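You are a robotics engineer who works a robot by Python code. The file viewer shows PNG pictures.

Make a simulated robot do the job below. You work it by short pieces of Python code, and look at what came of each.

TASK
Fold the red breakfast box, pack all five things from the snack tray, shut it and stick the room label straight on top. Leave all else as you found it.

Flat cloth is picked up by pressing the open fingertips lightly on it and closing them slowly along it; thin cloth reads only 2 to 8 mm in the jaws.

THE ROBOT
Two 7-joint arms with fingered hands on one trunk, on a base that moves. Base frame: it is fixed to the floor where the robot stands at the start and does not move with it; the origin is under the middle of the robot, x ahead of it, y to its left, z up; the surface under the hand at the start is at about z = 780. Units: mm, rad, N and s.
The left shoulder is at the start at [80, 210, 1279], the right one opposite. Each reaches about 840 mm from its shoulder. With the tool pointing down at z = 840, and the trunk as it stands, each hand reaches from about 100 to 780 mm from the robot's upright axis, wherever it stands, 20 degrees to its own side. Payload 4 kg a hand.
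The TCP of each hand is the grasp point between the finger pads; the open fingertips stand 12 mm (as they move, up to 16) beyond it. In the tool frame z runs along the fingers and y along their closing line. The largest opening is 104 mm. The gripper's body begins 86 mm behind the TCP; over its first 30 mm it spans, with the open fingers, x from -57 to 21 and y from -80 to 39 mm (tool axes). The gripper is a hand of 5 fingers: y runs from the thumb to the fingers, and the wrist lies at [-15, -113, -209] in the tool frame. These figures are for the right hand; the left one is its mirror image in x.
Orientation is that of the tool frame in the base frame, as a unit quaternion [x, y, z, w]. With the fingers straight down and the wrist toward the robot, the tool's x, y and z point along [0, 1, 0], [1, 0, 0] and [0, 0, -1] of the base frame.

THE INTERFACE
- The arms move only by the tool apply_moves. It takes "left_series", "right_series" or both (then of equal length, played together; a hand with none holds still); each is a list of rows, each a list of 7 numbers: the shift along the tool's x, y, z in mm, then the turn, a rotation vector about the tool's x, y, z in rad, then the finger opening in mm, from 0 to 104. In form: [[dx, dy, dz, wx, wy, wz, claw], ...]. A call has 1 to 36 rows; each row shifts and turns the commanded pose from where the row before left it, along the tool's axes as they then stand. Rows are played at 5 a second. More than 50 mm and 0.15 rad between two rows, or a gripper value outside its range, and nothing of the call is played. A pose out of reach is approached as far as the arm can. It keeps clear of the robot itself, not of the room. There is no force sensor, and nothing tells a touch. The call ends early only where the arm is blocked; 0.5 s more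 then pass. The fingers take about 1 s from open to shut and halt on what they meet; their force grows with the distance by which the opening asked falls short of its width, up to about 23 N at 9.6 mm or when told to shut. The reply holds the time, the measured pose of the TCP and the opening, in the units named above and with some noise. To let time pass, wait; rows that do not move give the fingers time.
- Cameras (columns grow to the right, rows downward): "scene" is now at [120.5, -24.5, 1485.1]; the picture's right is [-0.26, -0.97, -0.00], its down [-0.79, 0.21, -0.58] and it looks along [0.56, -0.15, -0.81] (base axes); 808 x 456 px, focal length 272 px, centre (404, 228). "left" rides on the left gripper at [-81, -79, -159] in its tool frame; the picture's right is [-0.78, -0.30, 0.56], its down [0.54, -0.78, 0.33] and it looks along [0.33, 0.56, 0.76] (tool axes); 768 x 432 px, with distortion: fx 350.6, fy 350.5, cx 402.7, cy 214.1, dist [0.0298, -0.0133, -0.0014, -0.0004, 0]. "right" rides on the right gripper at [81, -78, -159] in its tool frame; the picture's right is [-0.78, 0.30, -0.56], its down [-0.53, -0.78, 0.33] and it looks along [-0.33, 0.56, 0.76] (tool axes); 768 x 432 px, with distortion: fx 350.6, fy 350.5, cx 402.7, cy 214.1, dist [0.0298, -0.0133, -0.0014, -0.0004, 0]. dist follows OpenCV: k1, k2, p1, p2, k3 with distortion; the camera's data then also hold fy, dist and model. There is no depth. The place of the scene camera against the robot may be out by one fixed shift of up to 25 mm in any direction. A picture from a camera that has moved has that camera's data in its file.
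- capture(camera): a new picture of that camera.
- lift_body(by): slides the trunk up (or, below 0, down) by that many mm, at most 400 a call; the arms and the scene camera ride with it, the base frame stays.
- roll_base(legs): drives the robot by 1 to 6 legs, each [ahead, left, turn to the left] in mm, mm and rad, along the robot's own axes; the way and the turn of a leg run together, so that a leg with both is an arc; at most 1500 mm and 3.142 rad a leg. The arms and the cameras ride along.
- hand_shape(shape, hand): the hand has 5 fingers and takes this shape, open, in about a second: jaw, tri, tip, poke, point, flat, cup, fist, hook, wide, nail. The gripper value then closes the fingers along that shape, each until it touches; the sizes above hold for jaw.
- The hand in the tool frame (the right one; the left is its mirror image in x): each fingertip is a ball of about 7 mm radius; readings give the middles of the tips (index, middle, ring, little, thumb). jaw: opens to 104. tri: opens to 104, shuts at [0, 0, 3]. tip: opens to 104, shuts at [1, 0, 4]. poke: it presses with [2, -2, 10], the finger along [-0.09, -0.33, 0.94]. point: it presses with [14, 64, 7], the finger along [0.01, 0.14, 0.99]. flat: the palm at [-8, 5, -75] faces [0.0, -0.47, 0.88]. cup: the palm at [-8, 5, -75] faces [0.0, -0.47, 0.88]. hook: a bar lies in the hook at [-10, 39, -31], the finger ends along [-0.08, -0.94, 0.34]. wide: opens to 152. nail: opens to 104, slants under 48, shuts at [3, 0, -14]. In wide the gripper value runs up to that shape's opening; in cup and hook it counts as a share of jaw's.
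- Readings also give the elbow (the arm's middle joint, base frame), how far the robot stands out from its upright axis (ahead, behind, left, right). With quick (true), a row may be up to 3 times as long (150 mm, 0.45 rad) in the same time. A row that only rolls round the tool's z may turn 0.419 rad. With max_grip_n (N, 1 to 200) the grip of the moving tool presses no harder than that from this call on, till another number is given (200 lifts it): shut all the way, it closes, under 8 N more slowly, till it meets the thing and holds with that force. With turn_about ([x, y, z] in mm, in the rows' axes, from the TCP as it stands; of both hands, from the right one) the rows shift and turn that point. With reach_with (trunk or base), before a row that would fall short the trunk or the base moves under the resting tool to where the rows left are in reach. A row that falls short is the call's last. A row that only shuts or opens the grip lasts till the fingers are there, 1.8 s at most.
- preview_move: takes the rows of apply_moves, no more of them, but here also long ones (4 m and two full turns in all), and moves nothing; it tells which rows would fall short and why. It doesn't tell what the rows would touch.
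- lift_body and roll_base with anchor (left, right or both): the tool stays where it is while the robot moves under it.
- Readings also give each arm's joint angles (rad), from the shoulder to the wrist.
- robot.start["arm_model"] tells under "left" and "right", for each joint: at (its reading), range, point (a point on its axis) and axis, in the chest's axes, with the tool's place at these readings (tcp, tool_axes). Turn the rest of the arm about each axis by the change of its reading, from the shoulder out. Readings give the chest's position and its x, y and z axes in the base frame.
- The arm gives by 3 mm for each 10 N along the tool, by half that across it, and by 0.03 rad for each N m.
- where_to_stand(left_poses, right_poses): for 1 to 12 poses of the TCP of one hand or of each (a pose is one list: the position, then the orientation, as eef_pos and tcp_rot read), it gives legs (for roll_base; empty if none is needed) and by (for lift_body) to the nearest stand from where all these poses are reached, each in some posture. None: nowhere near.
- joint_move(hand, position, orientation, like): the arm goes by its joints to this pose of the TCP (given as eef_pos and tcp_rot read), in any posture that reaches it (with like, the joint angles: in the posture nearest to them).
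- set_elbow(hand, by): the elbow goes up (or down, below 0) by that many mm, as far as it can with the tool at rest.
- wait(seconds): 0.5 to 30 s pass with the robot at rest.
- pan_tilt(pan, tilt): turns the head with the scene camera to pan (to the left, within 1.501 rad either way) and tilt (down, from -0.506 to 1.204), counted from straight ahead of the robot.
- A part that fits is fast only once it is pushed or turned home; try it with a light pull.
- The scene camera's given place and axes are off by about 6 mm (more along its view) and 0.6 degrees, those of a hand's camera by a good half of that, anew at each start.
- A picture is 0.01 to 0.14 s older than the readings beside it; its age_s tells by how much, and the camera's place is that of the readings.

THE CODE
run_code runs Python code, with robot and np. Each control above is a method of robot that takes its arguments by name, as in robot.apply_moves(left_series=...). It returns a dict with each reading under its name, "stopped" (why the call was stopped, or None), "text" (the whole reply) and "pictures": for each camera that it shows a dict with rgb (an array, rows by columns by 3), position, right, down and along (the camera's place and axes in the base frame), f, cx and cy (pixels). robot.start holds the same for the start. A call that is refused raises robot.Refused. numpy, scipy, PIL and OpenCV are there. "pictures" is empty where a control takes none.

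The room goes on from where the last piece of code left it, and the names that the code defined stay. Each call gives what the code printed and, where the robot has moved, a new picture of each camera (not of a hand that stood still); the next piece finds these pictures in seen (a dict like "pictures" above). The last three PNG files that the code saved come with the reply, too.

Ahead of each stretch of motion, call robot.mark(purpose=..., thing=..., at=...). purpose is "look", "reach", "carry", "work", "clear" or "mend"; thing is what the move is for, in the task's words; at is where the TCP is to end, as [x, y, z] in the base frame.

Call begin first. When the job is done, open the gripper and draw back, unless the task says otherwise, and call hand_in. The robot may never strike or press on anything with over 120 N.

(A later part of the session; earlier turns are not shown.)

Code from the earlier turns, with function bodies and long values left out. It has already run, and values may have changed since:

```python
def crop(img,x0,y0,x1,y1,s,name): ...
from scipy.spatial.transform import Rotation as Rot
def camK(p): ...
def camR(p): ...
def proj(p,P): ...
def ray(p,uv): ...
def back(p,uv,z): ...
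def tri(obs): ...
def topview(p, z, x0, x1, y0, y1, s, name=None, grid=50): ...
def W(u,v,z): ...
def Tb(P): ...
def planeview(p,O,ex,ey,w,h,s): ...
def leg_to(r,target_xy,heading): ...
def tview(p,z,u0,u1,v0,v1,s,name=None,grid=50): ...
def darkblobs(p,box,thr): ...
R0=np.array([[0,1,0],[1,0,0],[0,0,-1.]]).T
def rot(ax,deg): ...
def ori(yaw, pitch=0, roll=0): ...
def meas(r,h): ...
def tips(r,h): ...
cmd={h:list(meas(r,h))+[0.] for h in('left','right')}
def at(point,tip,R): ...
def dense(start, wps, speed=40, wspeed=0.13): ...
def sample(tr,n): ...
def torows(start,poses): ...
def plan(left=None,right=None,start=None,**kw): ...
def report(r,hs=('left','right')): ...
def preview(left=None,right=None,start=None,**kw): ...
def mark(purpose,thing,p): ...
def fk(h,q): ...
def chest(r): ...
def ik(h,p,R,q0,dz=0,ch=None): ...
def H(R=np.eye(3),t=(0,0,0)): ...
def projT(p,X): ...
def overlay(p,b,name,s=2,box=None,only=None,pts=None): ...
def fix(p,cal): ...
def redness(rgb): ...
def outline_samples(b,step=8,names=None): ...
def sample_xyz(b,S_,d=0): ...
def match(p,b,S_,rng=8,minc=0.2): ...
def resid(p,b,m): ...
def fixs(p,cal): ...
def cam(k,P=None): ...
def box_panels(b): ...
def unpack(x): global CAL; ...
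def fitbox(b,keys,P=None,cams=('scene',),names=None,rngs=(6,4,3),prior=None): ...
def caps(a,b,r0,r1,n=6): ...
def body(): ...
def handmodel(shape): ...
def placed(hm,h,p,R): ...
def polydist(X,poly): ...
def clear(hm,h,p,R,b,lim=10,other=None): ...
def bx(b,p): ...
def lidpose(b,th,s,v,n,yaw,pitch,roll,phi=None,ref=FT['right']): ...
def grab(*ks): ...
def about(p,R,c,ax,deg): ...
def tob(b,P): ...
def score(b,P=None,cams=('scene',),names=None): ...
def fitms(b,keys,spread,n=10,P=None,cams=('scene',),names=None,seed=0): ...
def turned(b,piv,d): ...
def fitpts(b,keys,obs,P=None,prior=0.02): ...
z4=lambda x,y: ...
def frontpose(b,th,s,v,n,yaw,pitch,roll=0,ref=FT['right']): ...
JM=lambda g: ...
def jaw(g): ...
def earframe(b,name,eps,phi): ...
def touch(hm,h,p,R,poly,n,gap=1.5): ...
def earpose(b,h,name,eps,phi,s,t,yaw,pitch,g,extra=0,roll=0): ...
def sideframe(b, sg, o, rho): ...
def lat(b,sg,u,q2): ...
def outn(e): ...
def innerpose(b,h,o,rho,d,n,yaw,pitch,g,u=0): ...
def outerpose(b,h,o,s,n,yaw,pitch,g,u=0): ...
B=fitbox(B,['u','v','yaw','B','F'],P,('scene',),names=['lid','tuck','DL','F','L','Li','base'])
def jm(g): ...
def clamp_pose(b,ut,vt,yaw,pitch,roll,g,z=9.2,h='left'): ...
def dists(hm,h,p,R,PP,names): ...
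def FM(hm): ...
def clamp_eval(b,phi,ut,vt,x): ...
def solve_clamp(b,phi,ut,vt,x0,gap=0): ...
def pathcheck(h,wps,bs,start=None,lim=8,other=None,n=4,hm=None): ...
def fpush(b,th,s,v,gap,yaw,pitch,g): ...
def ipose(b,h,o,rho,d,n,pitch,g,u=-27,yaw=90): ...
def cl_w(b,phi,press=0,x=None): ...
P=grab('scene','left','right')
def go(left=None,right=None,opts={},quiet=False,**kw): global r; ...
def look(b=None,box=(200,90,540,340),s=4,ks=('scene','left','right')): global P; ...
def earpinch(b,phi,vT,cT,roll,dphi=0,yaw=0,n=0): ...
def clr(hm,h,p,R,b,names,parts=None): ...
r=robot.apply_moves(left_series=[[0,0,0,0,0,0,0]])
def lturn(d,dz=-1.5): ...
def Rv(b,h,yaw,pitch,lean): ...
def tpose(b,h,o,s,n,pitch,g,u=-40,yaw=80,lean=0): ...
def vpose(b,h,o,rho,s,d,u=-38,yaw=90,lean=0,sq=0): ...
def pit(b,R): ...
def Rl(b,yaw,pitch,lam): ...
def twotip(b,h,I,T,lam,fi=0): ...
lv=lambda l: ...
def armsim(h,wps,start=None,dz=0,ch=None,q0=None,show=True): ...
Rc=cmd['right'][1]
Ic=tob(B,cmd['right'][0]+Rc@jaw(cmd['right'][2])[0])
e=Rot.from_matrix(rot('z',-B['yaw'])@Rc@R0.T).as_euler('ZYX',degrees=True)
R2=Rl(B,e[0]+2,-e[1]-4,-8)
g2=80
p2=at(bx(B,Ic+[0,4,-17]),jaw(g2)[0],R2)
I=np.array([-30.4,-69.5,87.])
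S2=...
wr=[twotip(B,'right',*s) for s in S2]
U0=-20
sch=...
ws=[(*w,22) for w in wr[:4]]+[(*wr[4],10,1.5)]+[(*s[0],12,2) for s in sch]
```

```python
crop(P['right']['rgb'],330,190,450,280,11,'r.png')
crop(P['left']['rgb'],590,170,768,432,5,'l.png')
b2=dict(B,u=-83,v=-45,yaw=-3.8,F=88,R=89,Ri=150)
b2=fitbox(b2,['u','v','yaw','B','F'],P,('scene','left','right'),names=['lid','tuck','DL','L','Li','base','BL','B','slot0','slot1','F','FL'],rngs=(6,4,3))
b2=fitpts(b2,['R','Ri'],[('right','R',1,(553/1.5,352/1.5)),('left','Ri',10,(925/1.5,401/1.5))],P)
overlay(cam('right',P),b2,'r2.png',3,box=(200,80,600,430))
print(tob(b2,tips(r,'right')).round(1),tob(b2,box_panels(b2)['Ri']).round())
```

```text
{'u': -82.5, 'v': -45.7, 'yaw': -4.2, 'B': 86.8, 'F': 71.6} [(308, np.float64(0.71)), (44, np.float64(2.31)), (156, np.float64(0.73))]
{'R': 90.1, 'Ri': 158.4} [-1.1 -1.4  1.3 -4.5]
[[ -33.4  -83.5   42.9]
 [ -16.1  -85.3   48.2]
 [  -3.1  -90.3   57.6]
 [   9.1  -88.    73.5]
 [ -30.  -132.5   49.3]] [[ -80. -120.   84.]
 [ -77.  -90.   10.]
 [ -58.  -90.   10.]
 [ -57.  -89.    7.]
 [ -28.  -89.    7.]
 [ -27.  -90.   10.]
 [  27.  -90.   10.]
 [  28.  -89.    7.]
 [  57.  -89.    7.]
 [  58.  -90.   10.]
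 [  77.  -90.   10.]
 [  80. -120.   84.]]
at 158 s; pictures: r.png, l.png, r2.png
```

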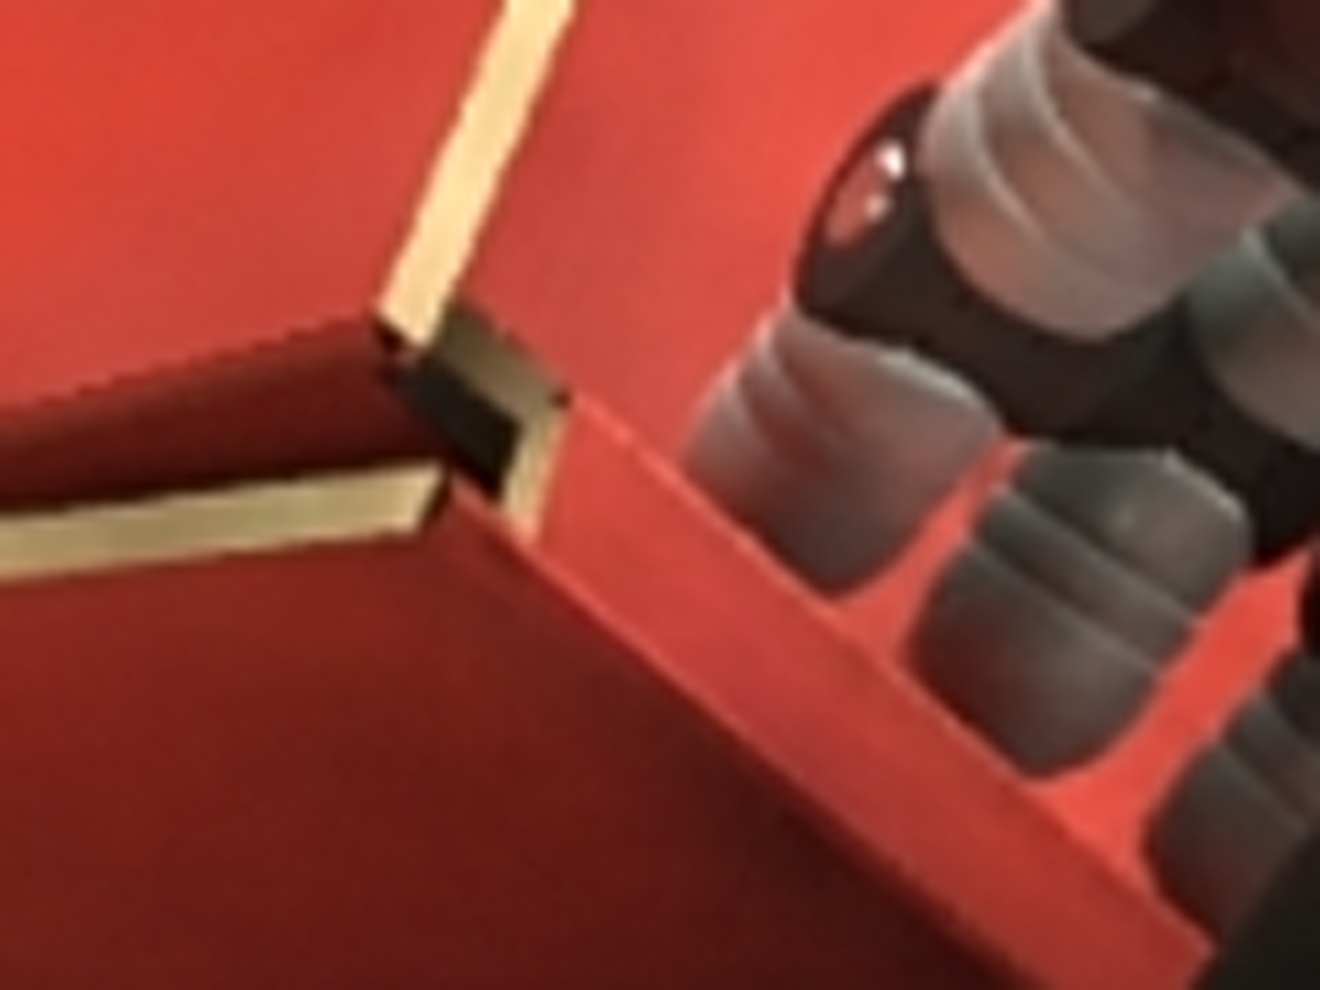

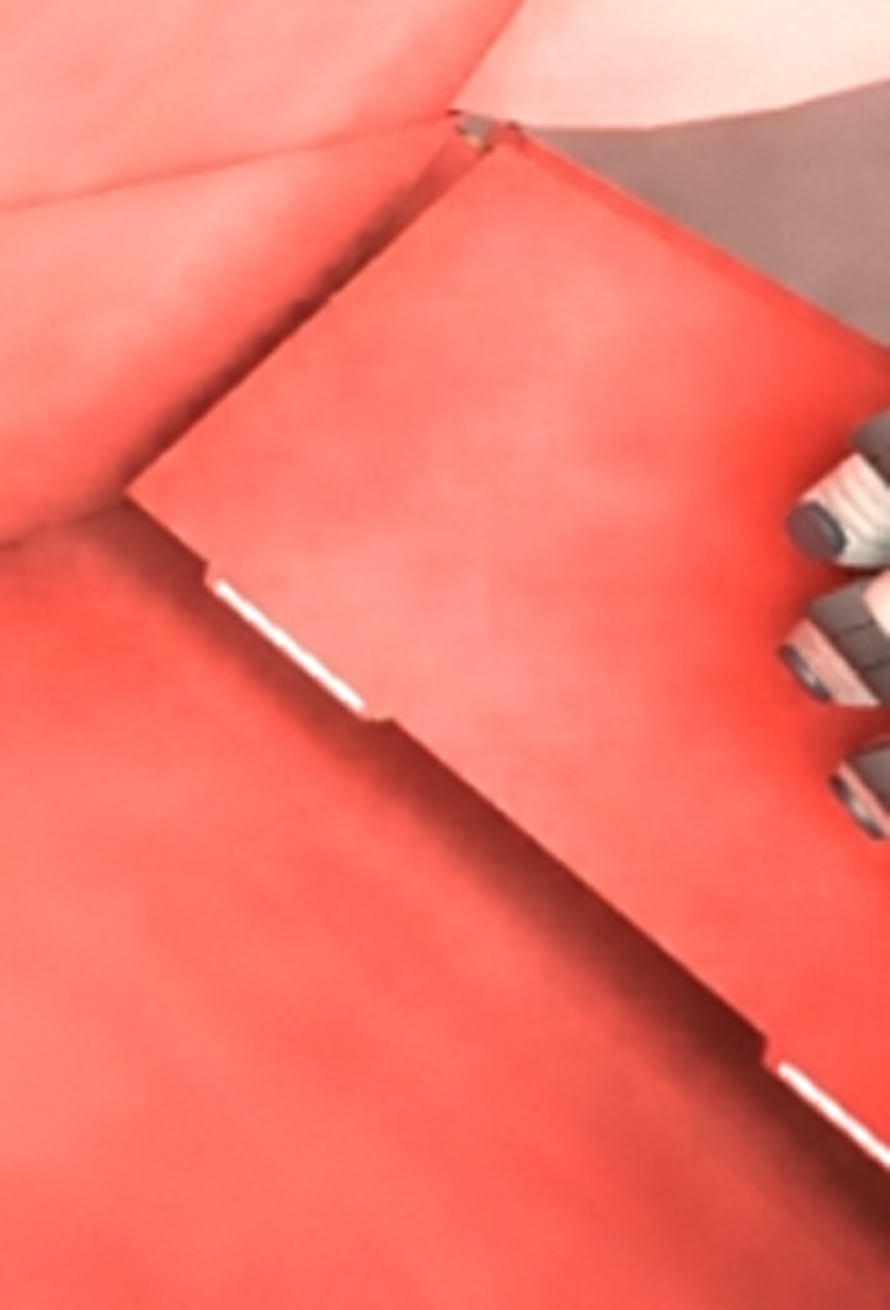

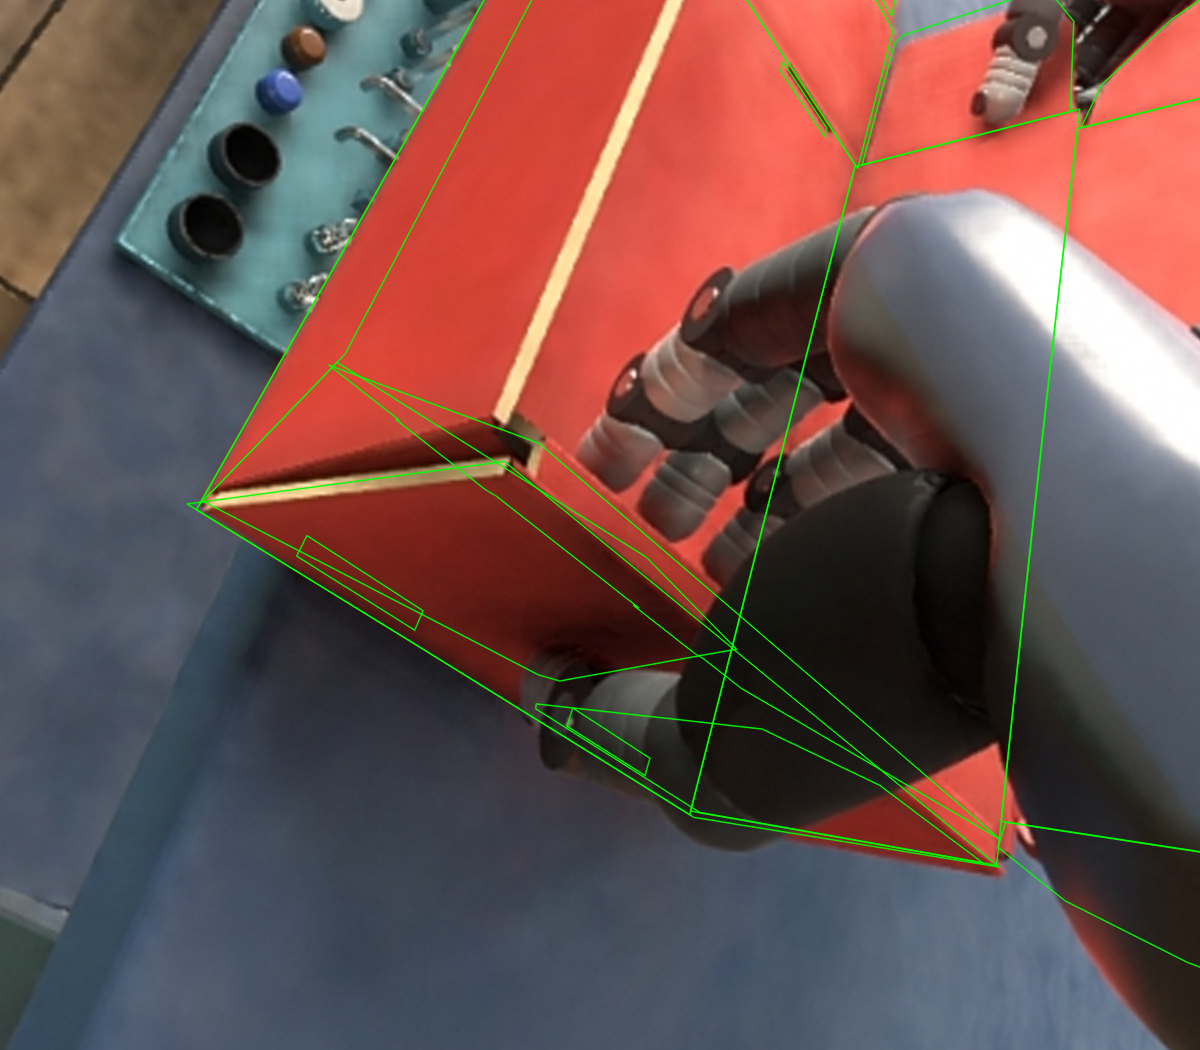

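```python
B.update(b2);B.update(F=88.5,R=90,Ri=156)
def wallpinch(b,h,u,z,lean=14,pitch=0,l=-3.3):
    sg=-1 if h=='right' else 1;return lat(b,sg,u,(l,z)),Rv(b,h,90,pitch,lean)
print(tob(B,cmd['right'][0]))
for z in(36,28,22):
    for lean in(14,6):
        p,R=wallpinch(B,'right',-29,z,lean)
        print(z,lean,clr(jm(12),'right',p,R,dict(B,Ri=178),('R','Ri','DR','F','base'),('palm','thenar','flange','cam','little')),clr(jm(12),'right',p,R,B,('base',)))
```

```text
[ -30.40486393 -113.94868399   48.05062192]
36 14 {'R': ('little', 10), 'Ri': ('little', 4), 'DR': ('palm', 29), 'F': ('palm', 20), 'base': ('little', 50)} {'base': ('index', 22)}
36 6 {'R': ('little', 10), 'Ri': ('little', 4), 'DR': ('palm', 16), 'F': ('palm', 29), 'base': ('little', 45)} {'base': ('index', 23)}
28 14 {'R': ('palm', 8), 'Ri': ('little', 4), 'DR': ('palm', 32), 'F': ('palm', 16), 'base': ('little', 42)} {'base': ('index', 14)}
28 6 {'R': ('little', 10), 'Ri': ('little', 4), 'DR': ('palm', 19), 'F': ('palm', 26), 'base': ('little', 37)} {'base': ('index', 15)}
22 14 {'R': ('palm', 2), 'Ri': ('palm', 1), 'DR': ('palm', 34), 'F': ('palm', 15), 'base': ('little', 36)} {'base': ('index', 8)}
22 6 {'R': ('palm', 5), 'Ri': ('little', 4), 'DR': ('palm', 21), 'F': ('palm', 25), 'base': ('little', 31)} {'base': ('index', 9)}
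at 158 s; pictures: none, as the robot has not moved
```

```python
p1,R1=wallpinch(B,'right',-29,36,14,0,-9);p2,R2=wallpinch(B,'right',-29,27,11,0,-5)
mark('work','right inner wall of the red breakfast box',p2)
go(right=[(p1,R1,0,10,2),(p2,R2,0,10,2),(p2,R2,0,10,3)])
look(B,(220,90,480,340),5,ks=('scene',))
crop(P['right']['rgb'],250,140,500,330,5,'r.png')
crop(P['left']['rgb'],590,170,768,432,4,'l.png')
print(tob(B,tips(r,'right')).round(1))
```

```text
rows 7
t 159.5 stopped None
right tcp [-118.9 -161.6  819. ] err [ 1.3  1.4 10.7] roterr [ 0.8 -0.6  0. ] gap 25.9 q [-0.379, 0.086, -0.045, 1.749, 0.496, -1.349, -1.122] elbow [-414. -393.  931.]
   tips [[-122.1, -141.4, 815.8], [-105.8, -142.7, 818.8], [-90.8, -145.6, 825.5], [-78.4, -145.5, 839.0], [-119.4, -174.3, 817.6]]
   tool [[5.3, 19.9, 2.5], [-11.4, 19.8, 2.8], [-27.6, 18.1, -0.7], [-42.4, 19.3, -11.5], [-0.2, -12.7, 1.3]]
[[ -32.5  -98.3   34.5]
 [ -16.1  -98.5   37.5]
 [  -0.9 -100.2   44.2]
 [  11.4  -99.2   57.7]
 [ -27.3 -131.    36.3]]
at 159 s; pictures: scene, right, s.png, r.png, l.png
```

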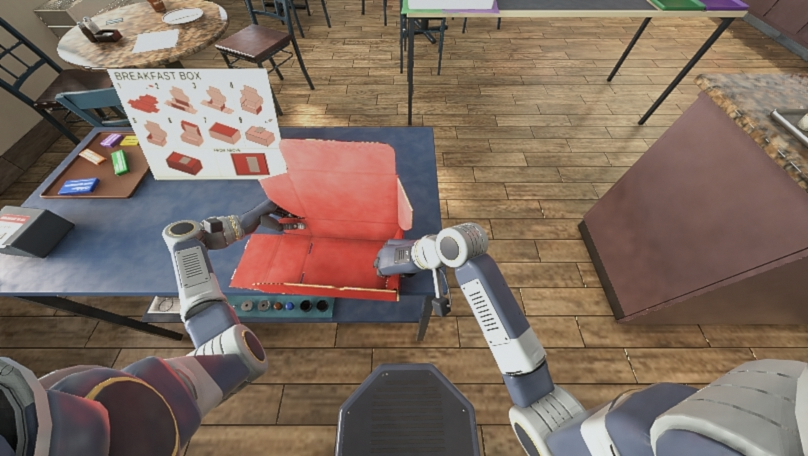

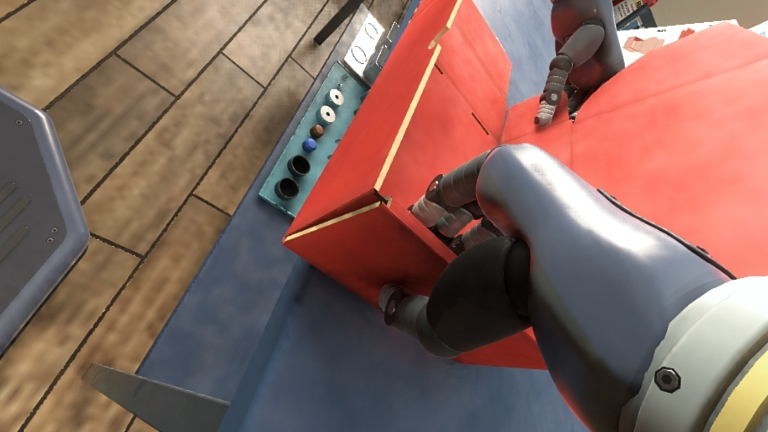

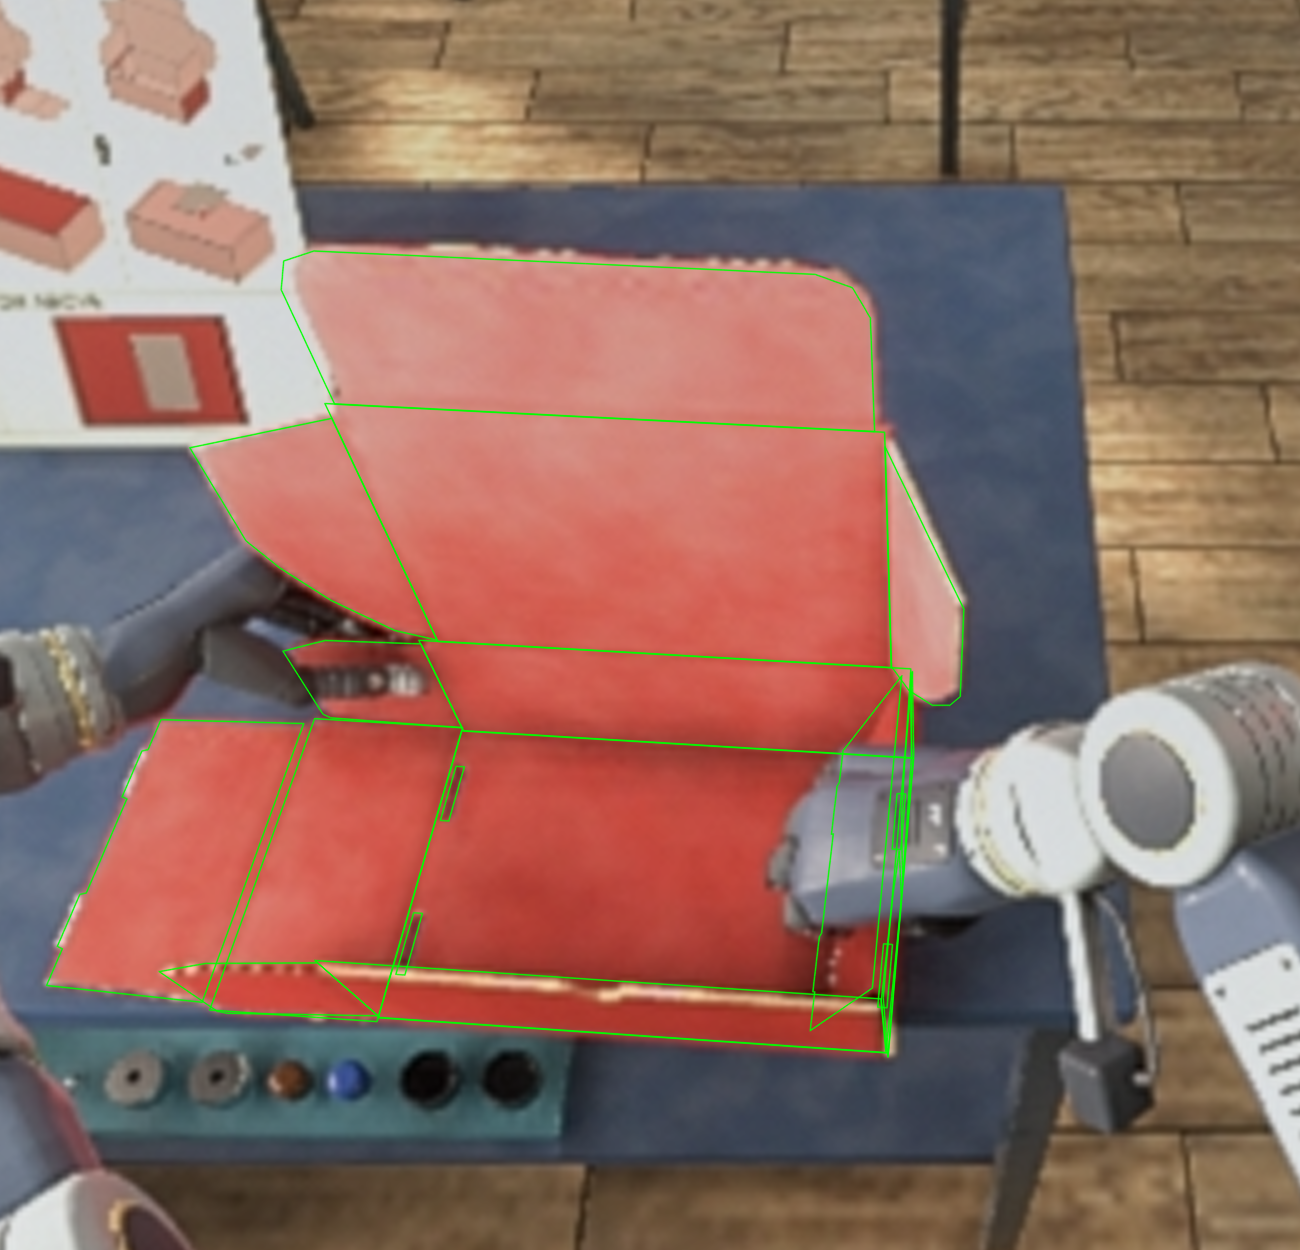

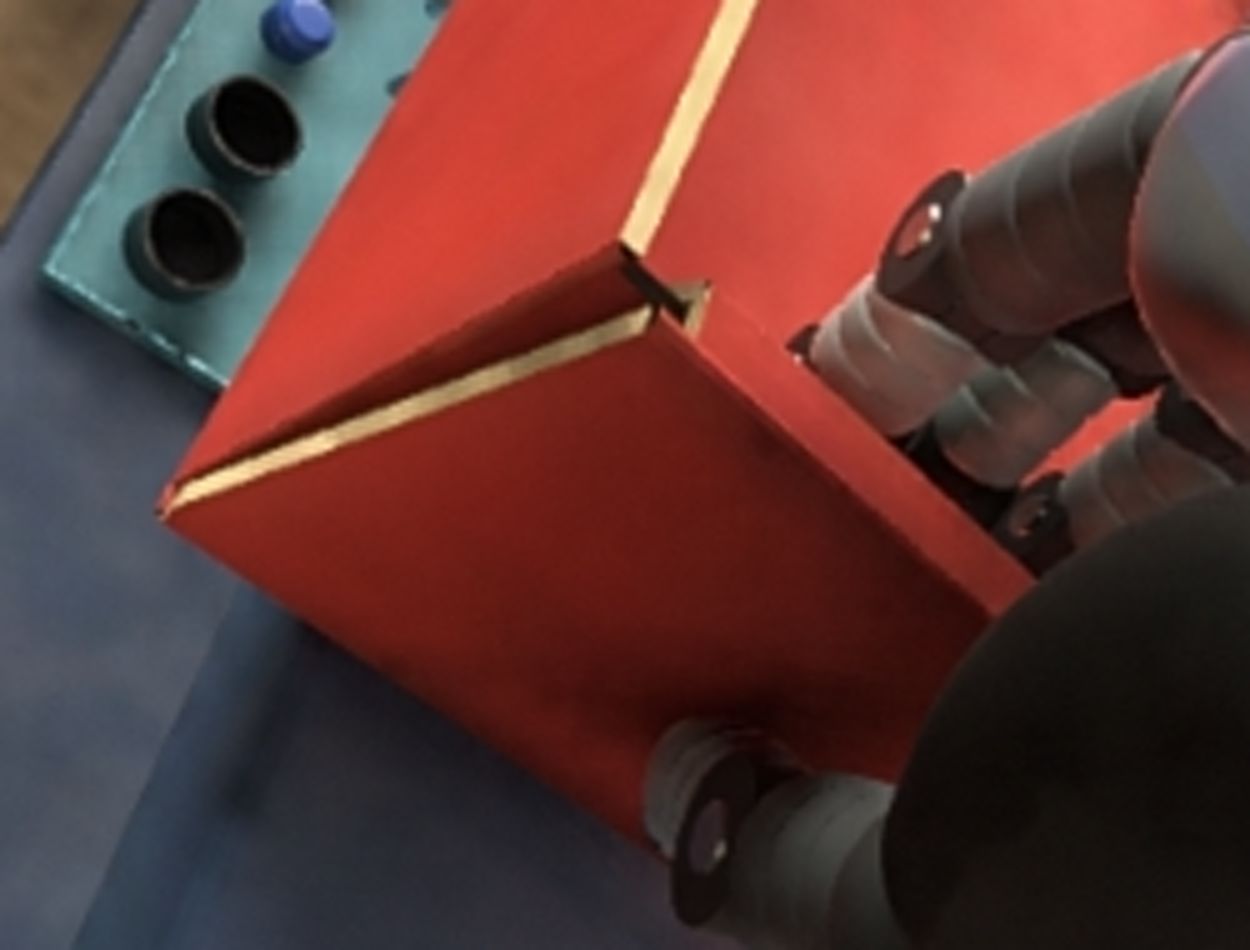

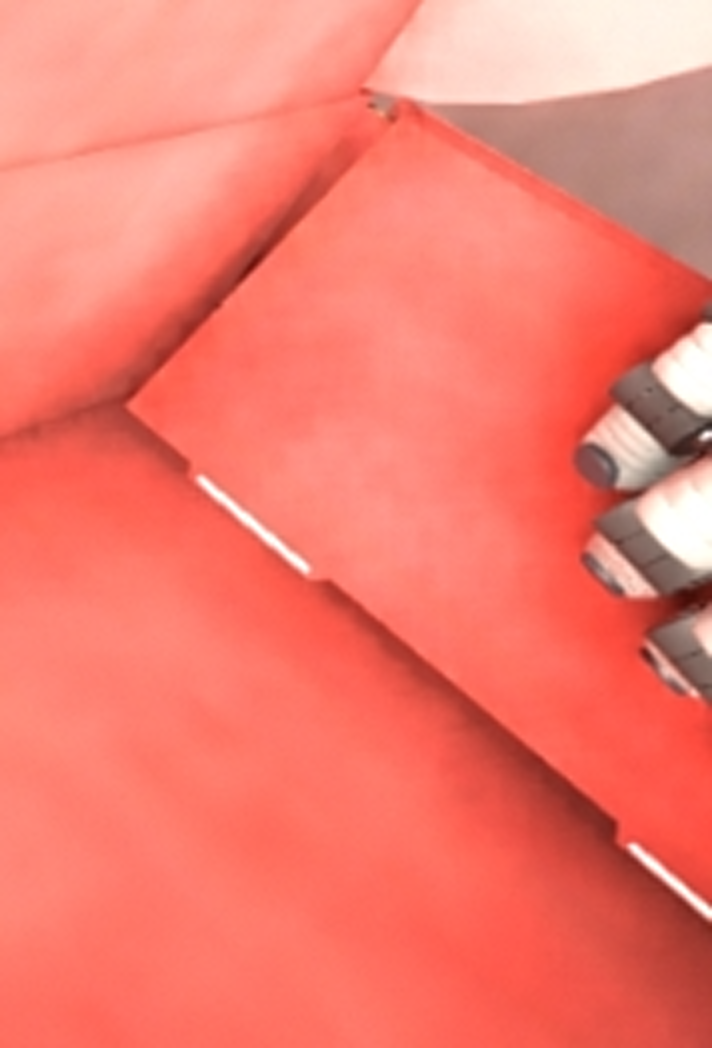

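```python
p3,R3=wallpinch(B,'right',-29,38,11,5,-5)
mark('work','right inner wall of the red breakfast box',p3)
go(right=[(p3,R3,0,10,3),(p3,R3,0,10,2)])
look(B,(220,90,480,340),5,ks=())
crop(P['right']['rgb'],250,140,500,330,5,'r.png')
crop(P['left']['rgb'],590,170,768,432,4,'l.png')
print(tob(B,tips(r,'right')).round(1))
```

```text
rows 5
t 160.6 stopped None
right tcp [-120.4 -162.7  821.8] err [-0.2  0.4  2.5] roterr [-0.1  0.1  0.1] gap 22.2 q [-0.347, 0.063, -0.019, 1.751, 0.592, -1.344, -1.197] elbow [-421. -392.  926.]
   tips [[-123.4, -142.4, 818.8], [-107.6, -143.0, 822.2], [-92.9, -147.0, 827.5], [-80.4, -149.2, 842.8], [-121.0, -174.9, 819.3]]
   tool [[4.9, 19.8, 3.8], [-11.2, 20.3, 3.5], [-26.9, 17.6, 0.9], [-42.2, 17.4, -11.8], [0.2, -12.4, 1.5]]
[[ -33.7  -99.4   37.5]
 [ -17.9  -98.9   40.9]
 [  -3.  -101.8   46.2]
 [   9.7 -103.1   61.5]
 [ -28.9 -131.7   38. ]]
at 161 s; pictures: scene, right, r.png, l.png
```

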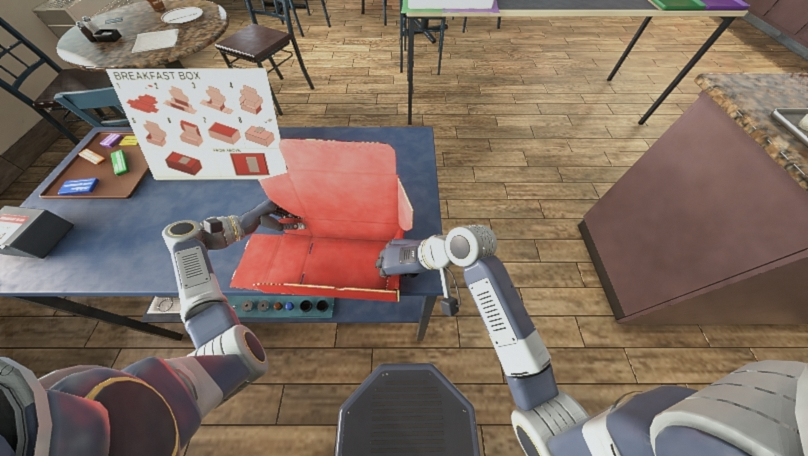

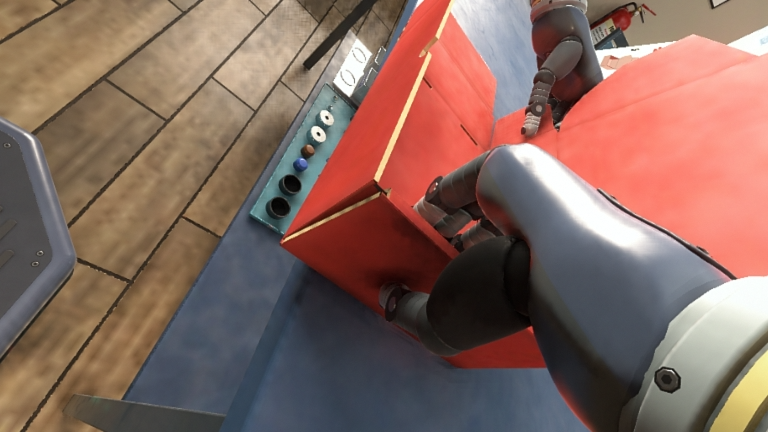

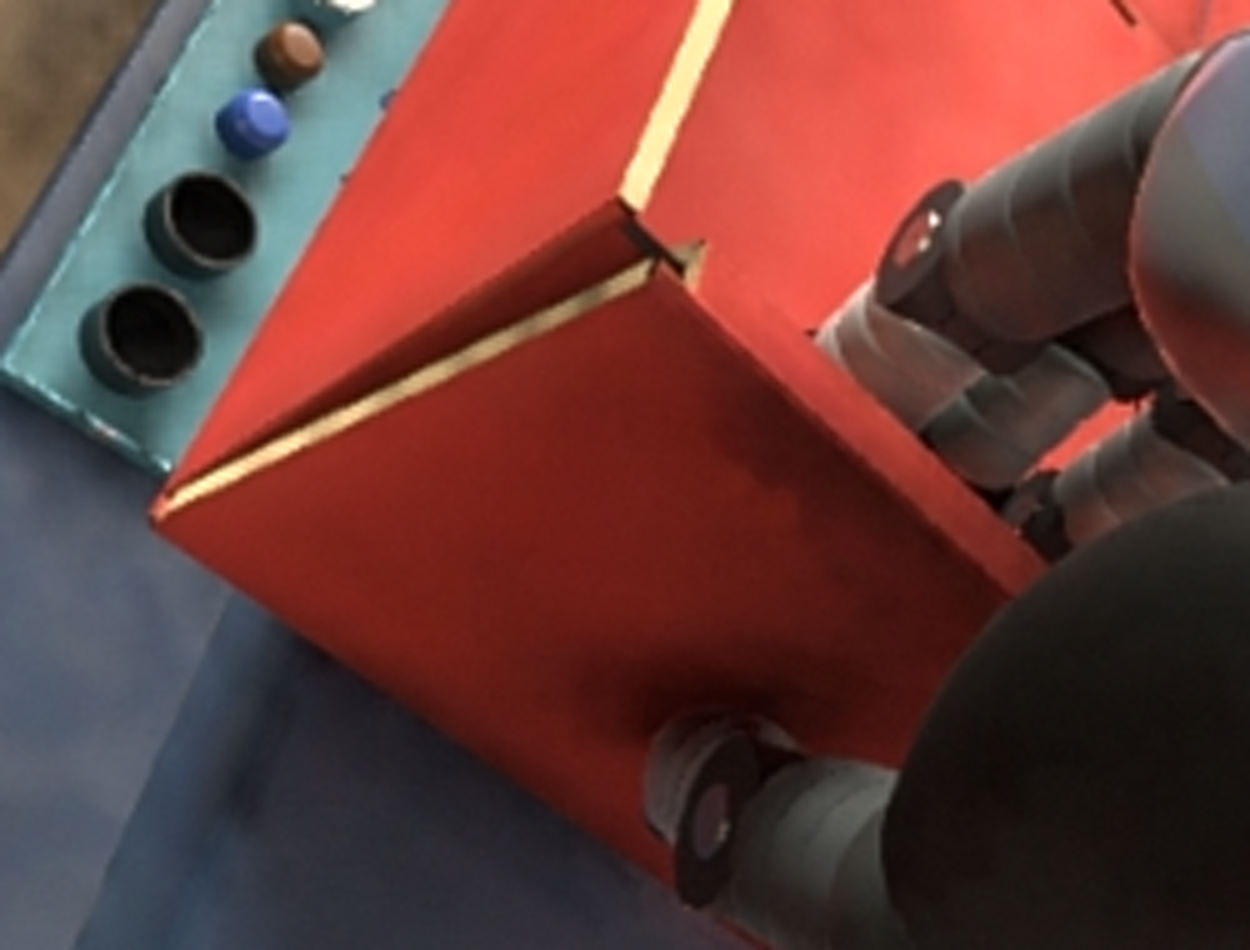

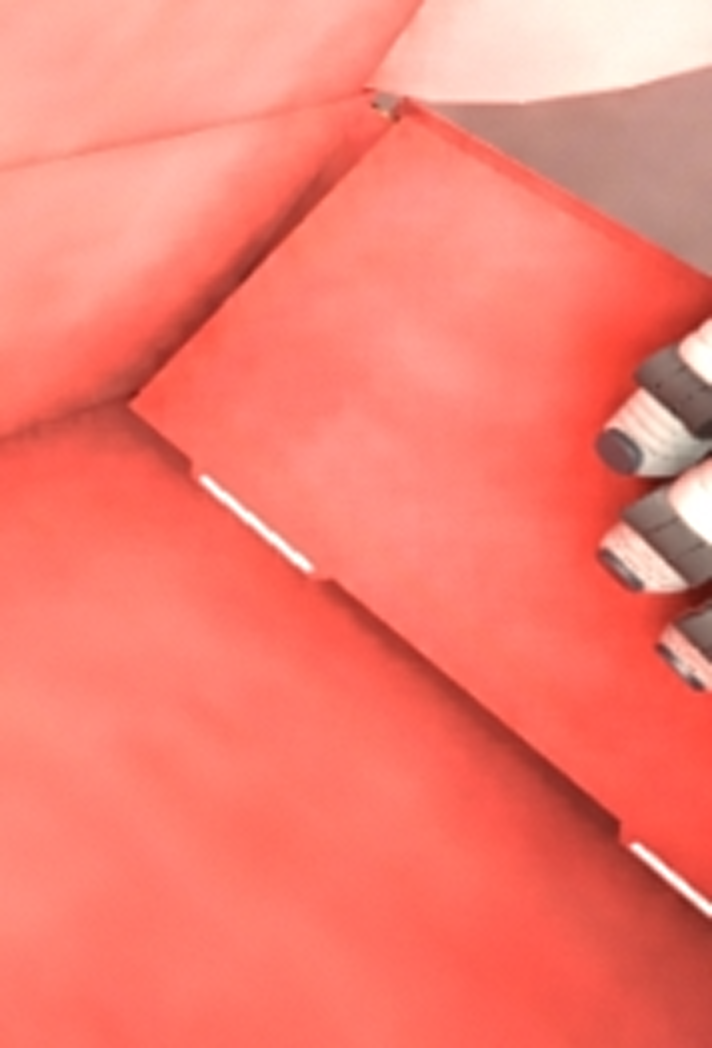

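```python
B.update(Ri=167)
for z in(24,19):
  for pitch in(-10,0,12):
    for lean in(8,2):
        p,R=wallpinch(B,'right',-29,z,lean,pitch,-7)
        c=clr(jm(20),'right',p,R,B,('R','Ri','DR','F'),('palm','thenar','flange','cam'))
        print(z,pitch,lean,c,clr(jm(20),'right',p,R,B,('base',)))
```

```text
24 -10 8 {'R': ('thenar', 1), 'Ri': ('thenar', 6), 'DR': ('palm', 23), 'F': ('palm', 23)} {'base': ('index', 8)}
24 -10 2 {'R': ('thenar', 2), 'Ri': ('thenar', 6), 'DR': ('flange', 12), 'F': ('palm', 29)} {'base': ('index', 9)}
24 0 8 {'R': ('palm', 7), 'Ri': ('palm', 5), 'DR': ('palm', 23), 'F': ('palm', 23)} {'base': ('index', 11)}
24 0 2 {'R': ('palm', 9), 'Ri': ('palm', 7), 'DR': ('palm', 14), 'F': ('palm', 30)} {'base': ('index', 11)}
24 12 8 {'R': ('palm', 2), 'Ri': ('palm', 0), 'DR': ('palm', 25), 'F': ('palm', 23)} {'base': ('thumb', 11)}
24 12 2 {'R': ('palm', 4), 'Ri': ('palm', 2), 'DR': ('palm', 18), 'F': ('palm', 31)} {'base': ('thumb', 11)}
19 -10 8 {'R': ('thenar', 1), 'Ri': ('thenar', 6), 'DR': ('palm', 25), 'F': ('palm', 22)} {'base': ('index', 3)}
19 -10 2 {'R': ('thenar', 1), 'Ri': ('thenar', 6), 'DR': ('flange', 12), 'F': ('palm', 29)} {'base': ('index', 4)}
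19 0 8 {'R': ('palm', 3), 'Ri': ('palm', 0), 'DR': ('palm', 25), 'F': ('palm', 22)} {'base': ('index', 6)}
19 0 2 {'R': ('palm', 4), 'Ri': ('palm', 2), 'DR': ('flange', 15), 'F': ('palm', 29)} {'base': ('index', 6)}
19 12 8 {'R': ('palm', -2), 'Ri': ('palm', -5), 'DR': ('palm', 27), 'F': ('palm', 22)} {'base': ('thumb', 7)}
19 12 2 {'R': ('palm', -1), 'Ri': ('palm', -3), 'DR': ('palm', 21), 'F': ('palm', 30)} {'base': ('thumb', 7)}
at 161 s; pictures: none, as the robot has not moved
```

```python
p4,R4=wallpinch(B,'right',-29,21,7,-5,-8)
mark('work','right inner wall of the red breakfast box',p4)
go(right=[(p3,R3,0,10,1),(p4,R4,0,7,3)],opts=dict(max_grip_n=8))
print(tob(B,tips(r,'right')).round(1))
p5,R5=wallpinch(B,'right',-29,23,7,-5,-7)
p6,R6=wallpinch(B,'right',-29,26,7,9,-4.5)
go(right=[(p5,R5,0,10,2),(p6,R6,0,10,4)],opts=dict(max_grip_n=200))
look(B,(220,90,480,340),5,ks=())
crop(P['right']['rgb'],250,140,500,330,5,'r.png')
crop(P['left']['rgb'],590,170,768,432,4,'l.png')
print(tob(B,tips(r,'right')).round(1));report(r,['left'])
```

```text
rows 4
t 161.9 stopped None
right tcp [-117.4 -156.   813.8] err [ 2.6  4.1 11.5] roterr [ 0.7 -0.7 -0.1] gap 25.4 q [-0.4, 0.166, -0.068, 1.681, 0.435, -1.433, -1.031] elbow [-392. -384.  928.]
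   tips [[-121.7, -136.5, 808.4], [-104.5, -138.4, 810.3], [-89.1, -141.0, 815.9], [-76.2, -142.3, 829.4], [-118.0, -173.4, 813.1]]
   tool [[6.4, 19.4, 3.2], [-11.0, 18.8, 3.6], [-27.1, 17.2, 0.2], [-41.8, 16.0, -11.4], [-0.6, -17.3, 2.1]]
[[ -32.4  -93.4   27.1]
 [ -15.1  -94.1   29. ]
 [   0.4  -95.5   34.6]
 [  13.4  -95.9   48.1]
 [ -26.1 -130.    31.8]]
rows 6
t 163.6 stopped None
right tcp [-118.7 -162.   812. ] err [1.6 1.6 4.7] roterr [-0.3 -0.1  0.2] gap 23.1 q [-0.311, 0.08, 0.01, 1.677, 0.705, -1.363, -1.26] elbow [-416. -394.  930.]
   tips [[-123.6, -142.1, 810.2], [-106.4, -143.6, 812.6], [-91.2, -145.7, 818.6], [-78.8, -151.1, 832.8], [-119.1, -173.2, 810.3]]
   tool [[6.5, 19.1, 3.9], [-11.0, 18.8, 3.6], [-26.9, 18.4, -0.5], [-41.3, 15.8, -13.6], [-0.1, -11.4, 0.0]]
[[ -34.   -99.2   28.9]
 [ -16.6  -99.4   31.3]
 [  -1.3 -100.4   37.3]
 [  11.4 -104.8   51.5]
 [ -27.2 -129.9   29. ]]
t 163.6 stopped None
left tcp [ 13.1  84.  838. ] err [ 0.5 -0.6 -1.2] roterr [-0.3  0.  -0.1] gap 0.2 q [0.67, 0.482, -0.035, 0.937, 1.237, -1.527, -0.738] elbow [-329.  103.  953.]
   tips [[18.8, 76.4, 842.3], [19.5, 86.0, 828.3], [21.4, 99.4, 818.8], [30.0, 116.5, 812.4], [6.4, 81.4, 836.3]]
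   tool [[-6.0, 7.8, 3.4], [10.5, 3.7, 3.9], [25.9, 1.1, -1.3], [42.9, 4.9, -11.6], [-2.0, -6.3, 3.3]]
at 164 s; pictures: scene, right, r.png, l.png
```

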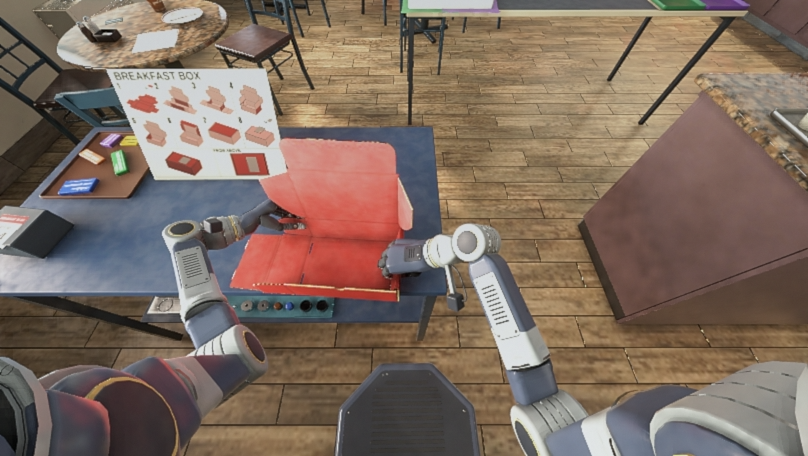

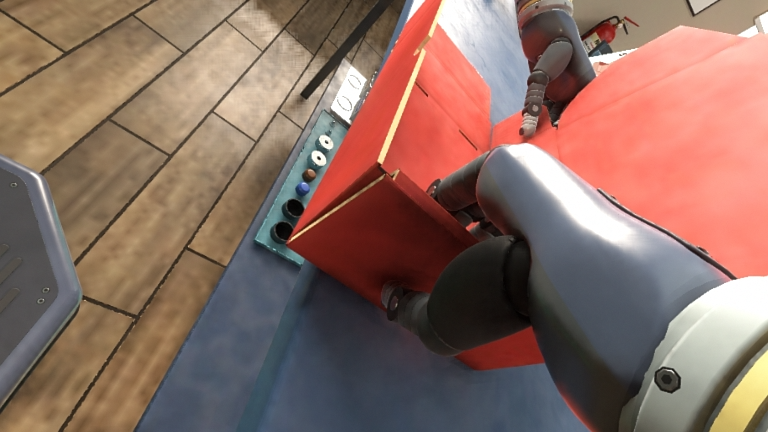

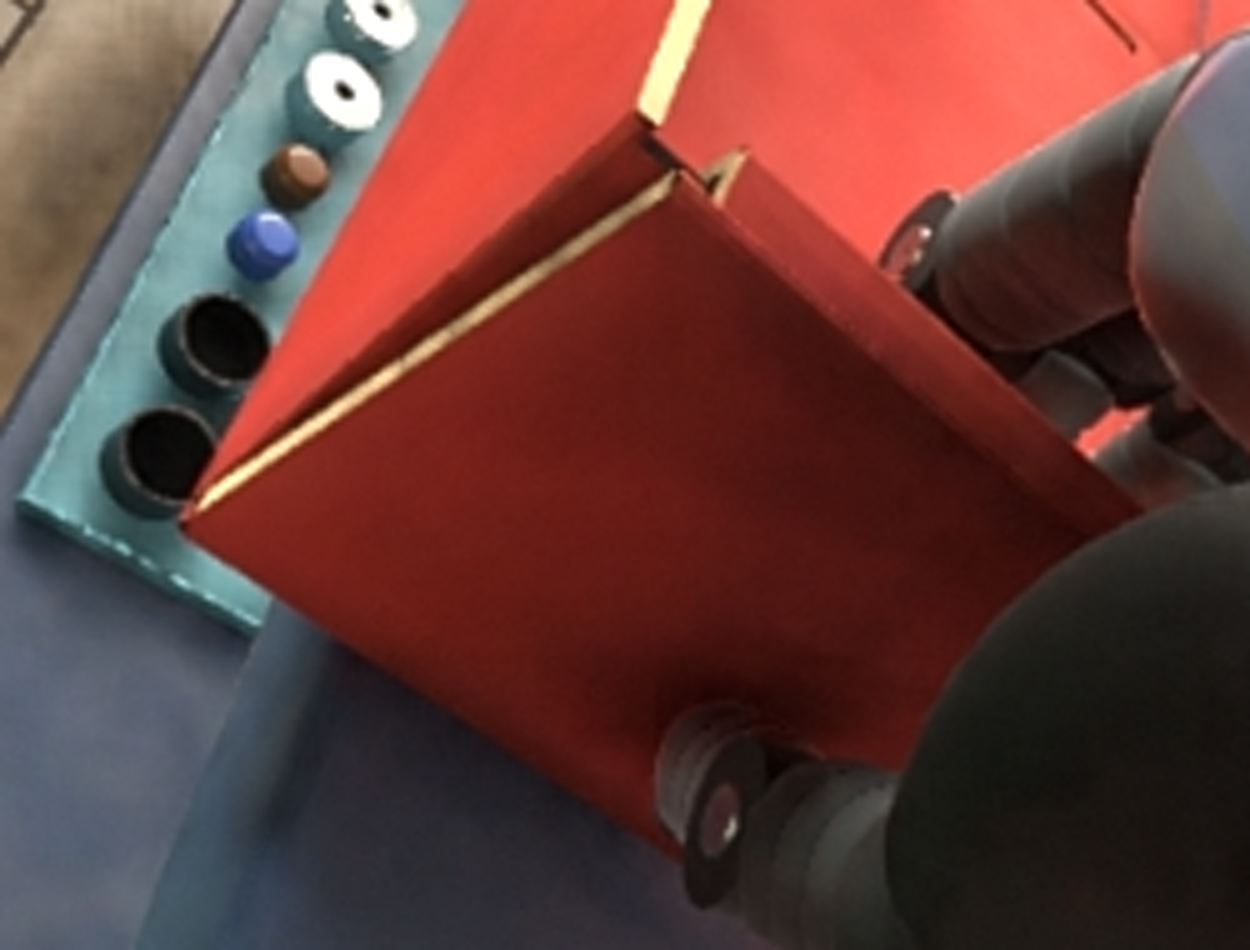

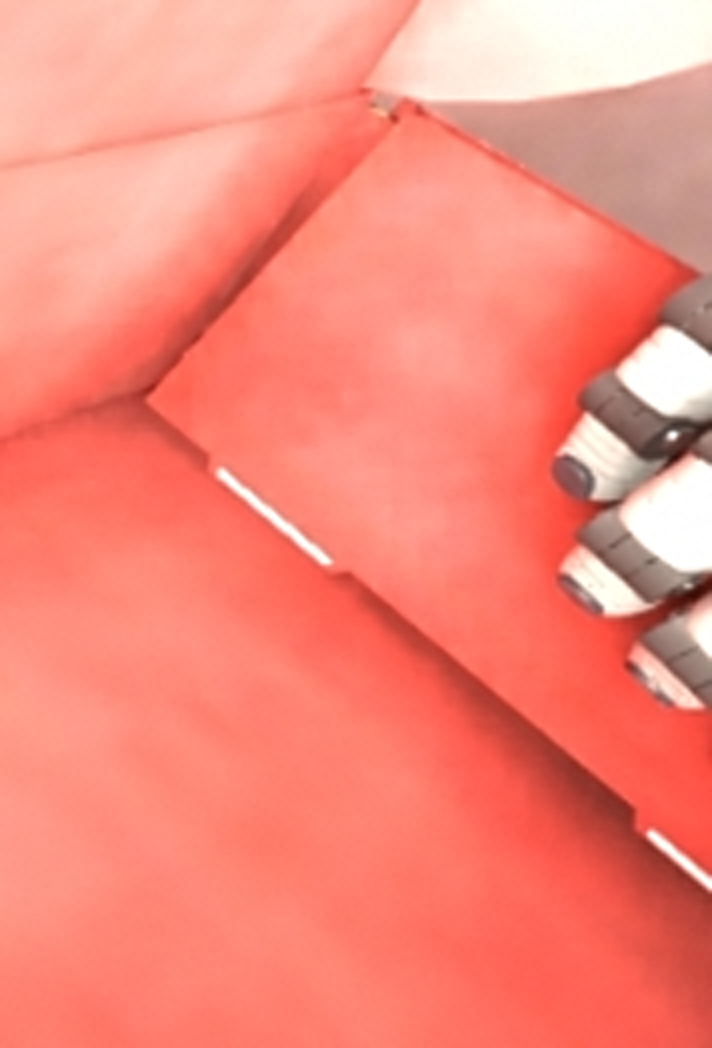

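```python
p7,R7=wallpinch(B,'right',-29,33,7,19,-3)
mark('work','right inner wall of the red breakfast box',p7)
go(right=[(p7,R7,0,10,4),(p7,R7,0,10,2)])
look(B,(220,90,480,340),5,ks=())
crop(P['right']['rgb'],250,100,500,330,4,'r.png')
crop(P['left']['rgb'],590,170,768,432,4,'l.png')
print(tob(B,tips(r,'right')).round(1));report(r,['left'])
```

```text
rows 6
t 166.8 stopped None
right tcp [-119.8 -164.5  816.4] err [0.6 0.6 2.1] roterr [-0.6  0.5  0.1] gap 15.4 q [-0.255, 0.04, 0.065, 1.637, 0.916, -1.356, -1.424] elbow [-428. -396.  929.]
   tips [[-124.9, -152.2, 817.4], [-108.0, -153.2, 820.2], [-92.4, -154.6, 823.1], [-79.3, -157.3, 837.4], [-119.8, -171.5, 814.2]]
   tool [[5.8, 11.8, 2.2], [-11.3, 12.3, 1.4], [-27.2, 12.3, 0.3], [-42.0, 14.6, -12.4], [-0.2, -7.3, -0.1]]
[[ -34.5 -109.3   36.1]
 [ -17.6 -109.    38.9]
 [  -1.9 -109.3   41.8]
 [  11.4 -111.1   56.1]
 [ -28.  -128.2   32.9]]
t 166.8 stopped None
left tcp [ 13.3  84.5 838. ] err [ 0.7 -0.  -1.2] roterr [-0.3  0.1  0. ] gap 0.7 q [0.672, 0.482, -0.035, 0.939, 1.236, -1.527, -0.738] elbow [-329.  103.  953.]
   tips [[20.2, 77.5, 843.1], [19.7, 86.6, 828.3], [21.6, 99.9, 818.8], [30.2, 117.1, 812.5], [7.9, 83.0, 836.3]]
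   tool [[-6.0, 8.9, 2.4], [10.5, 3.7, 3.9], [25.9, 1.1, -1.3], [42.9, 4.9, -11.6], [-1.0, -5.3, 2.3]]
at 167 s; pictures: scene, right, r.png, l.png
```

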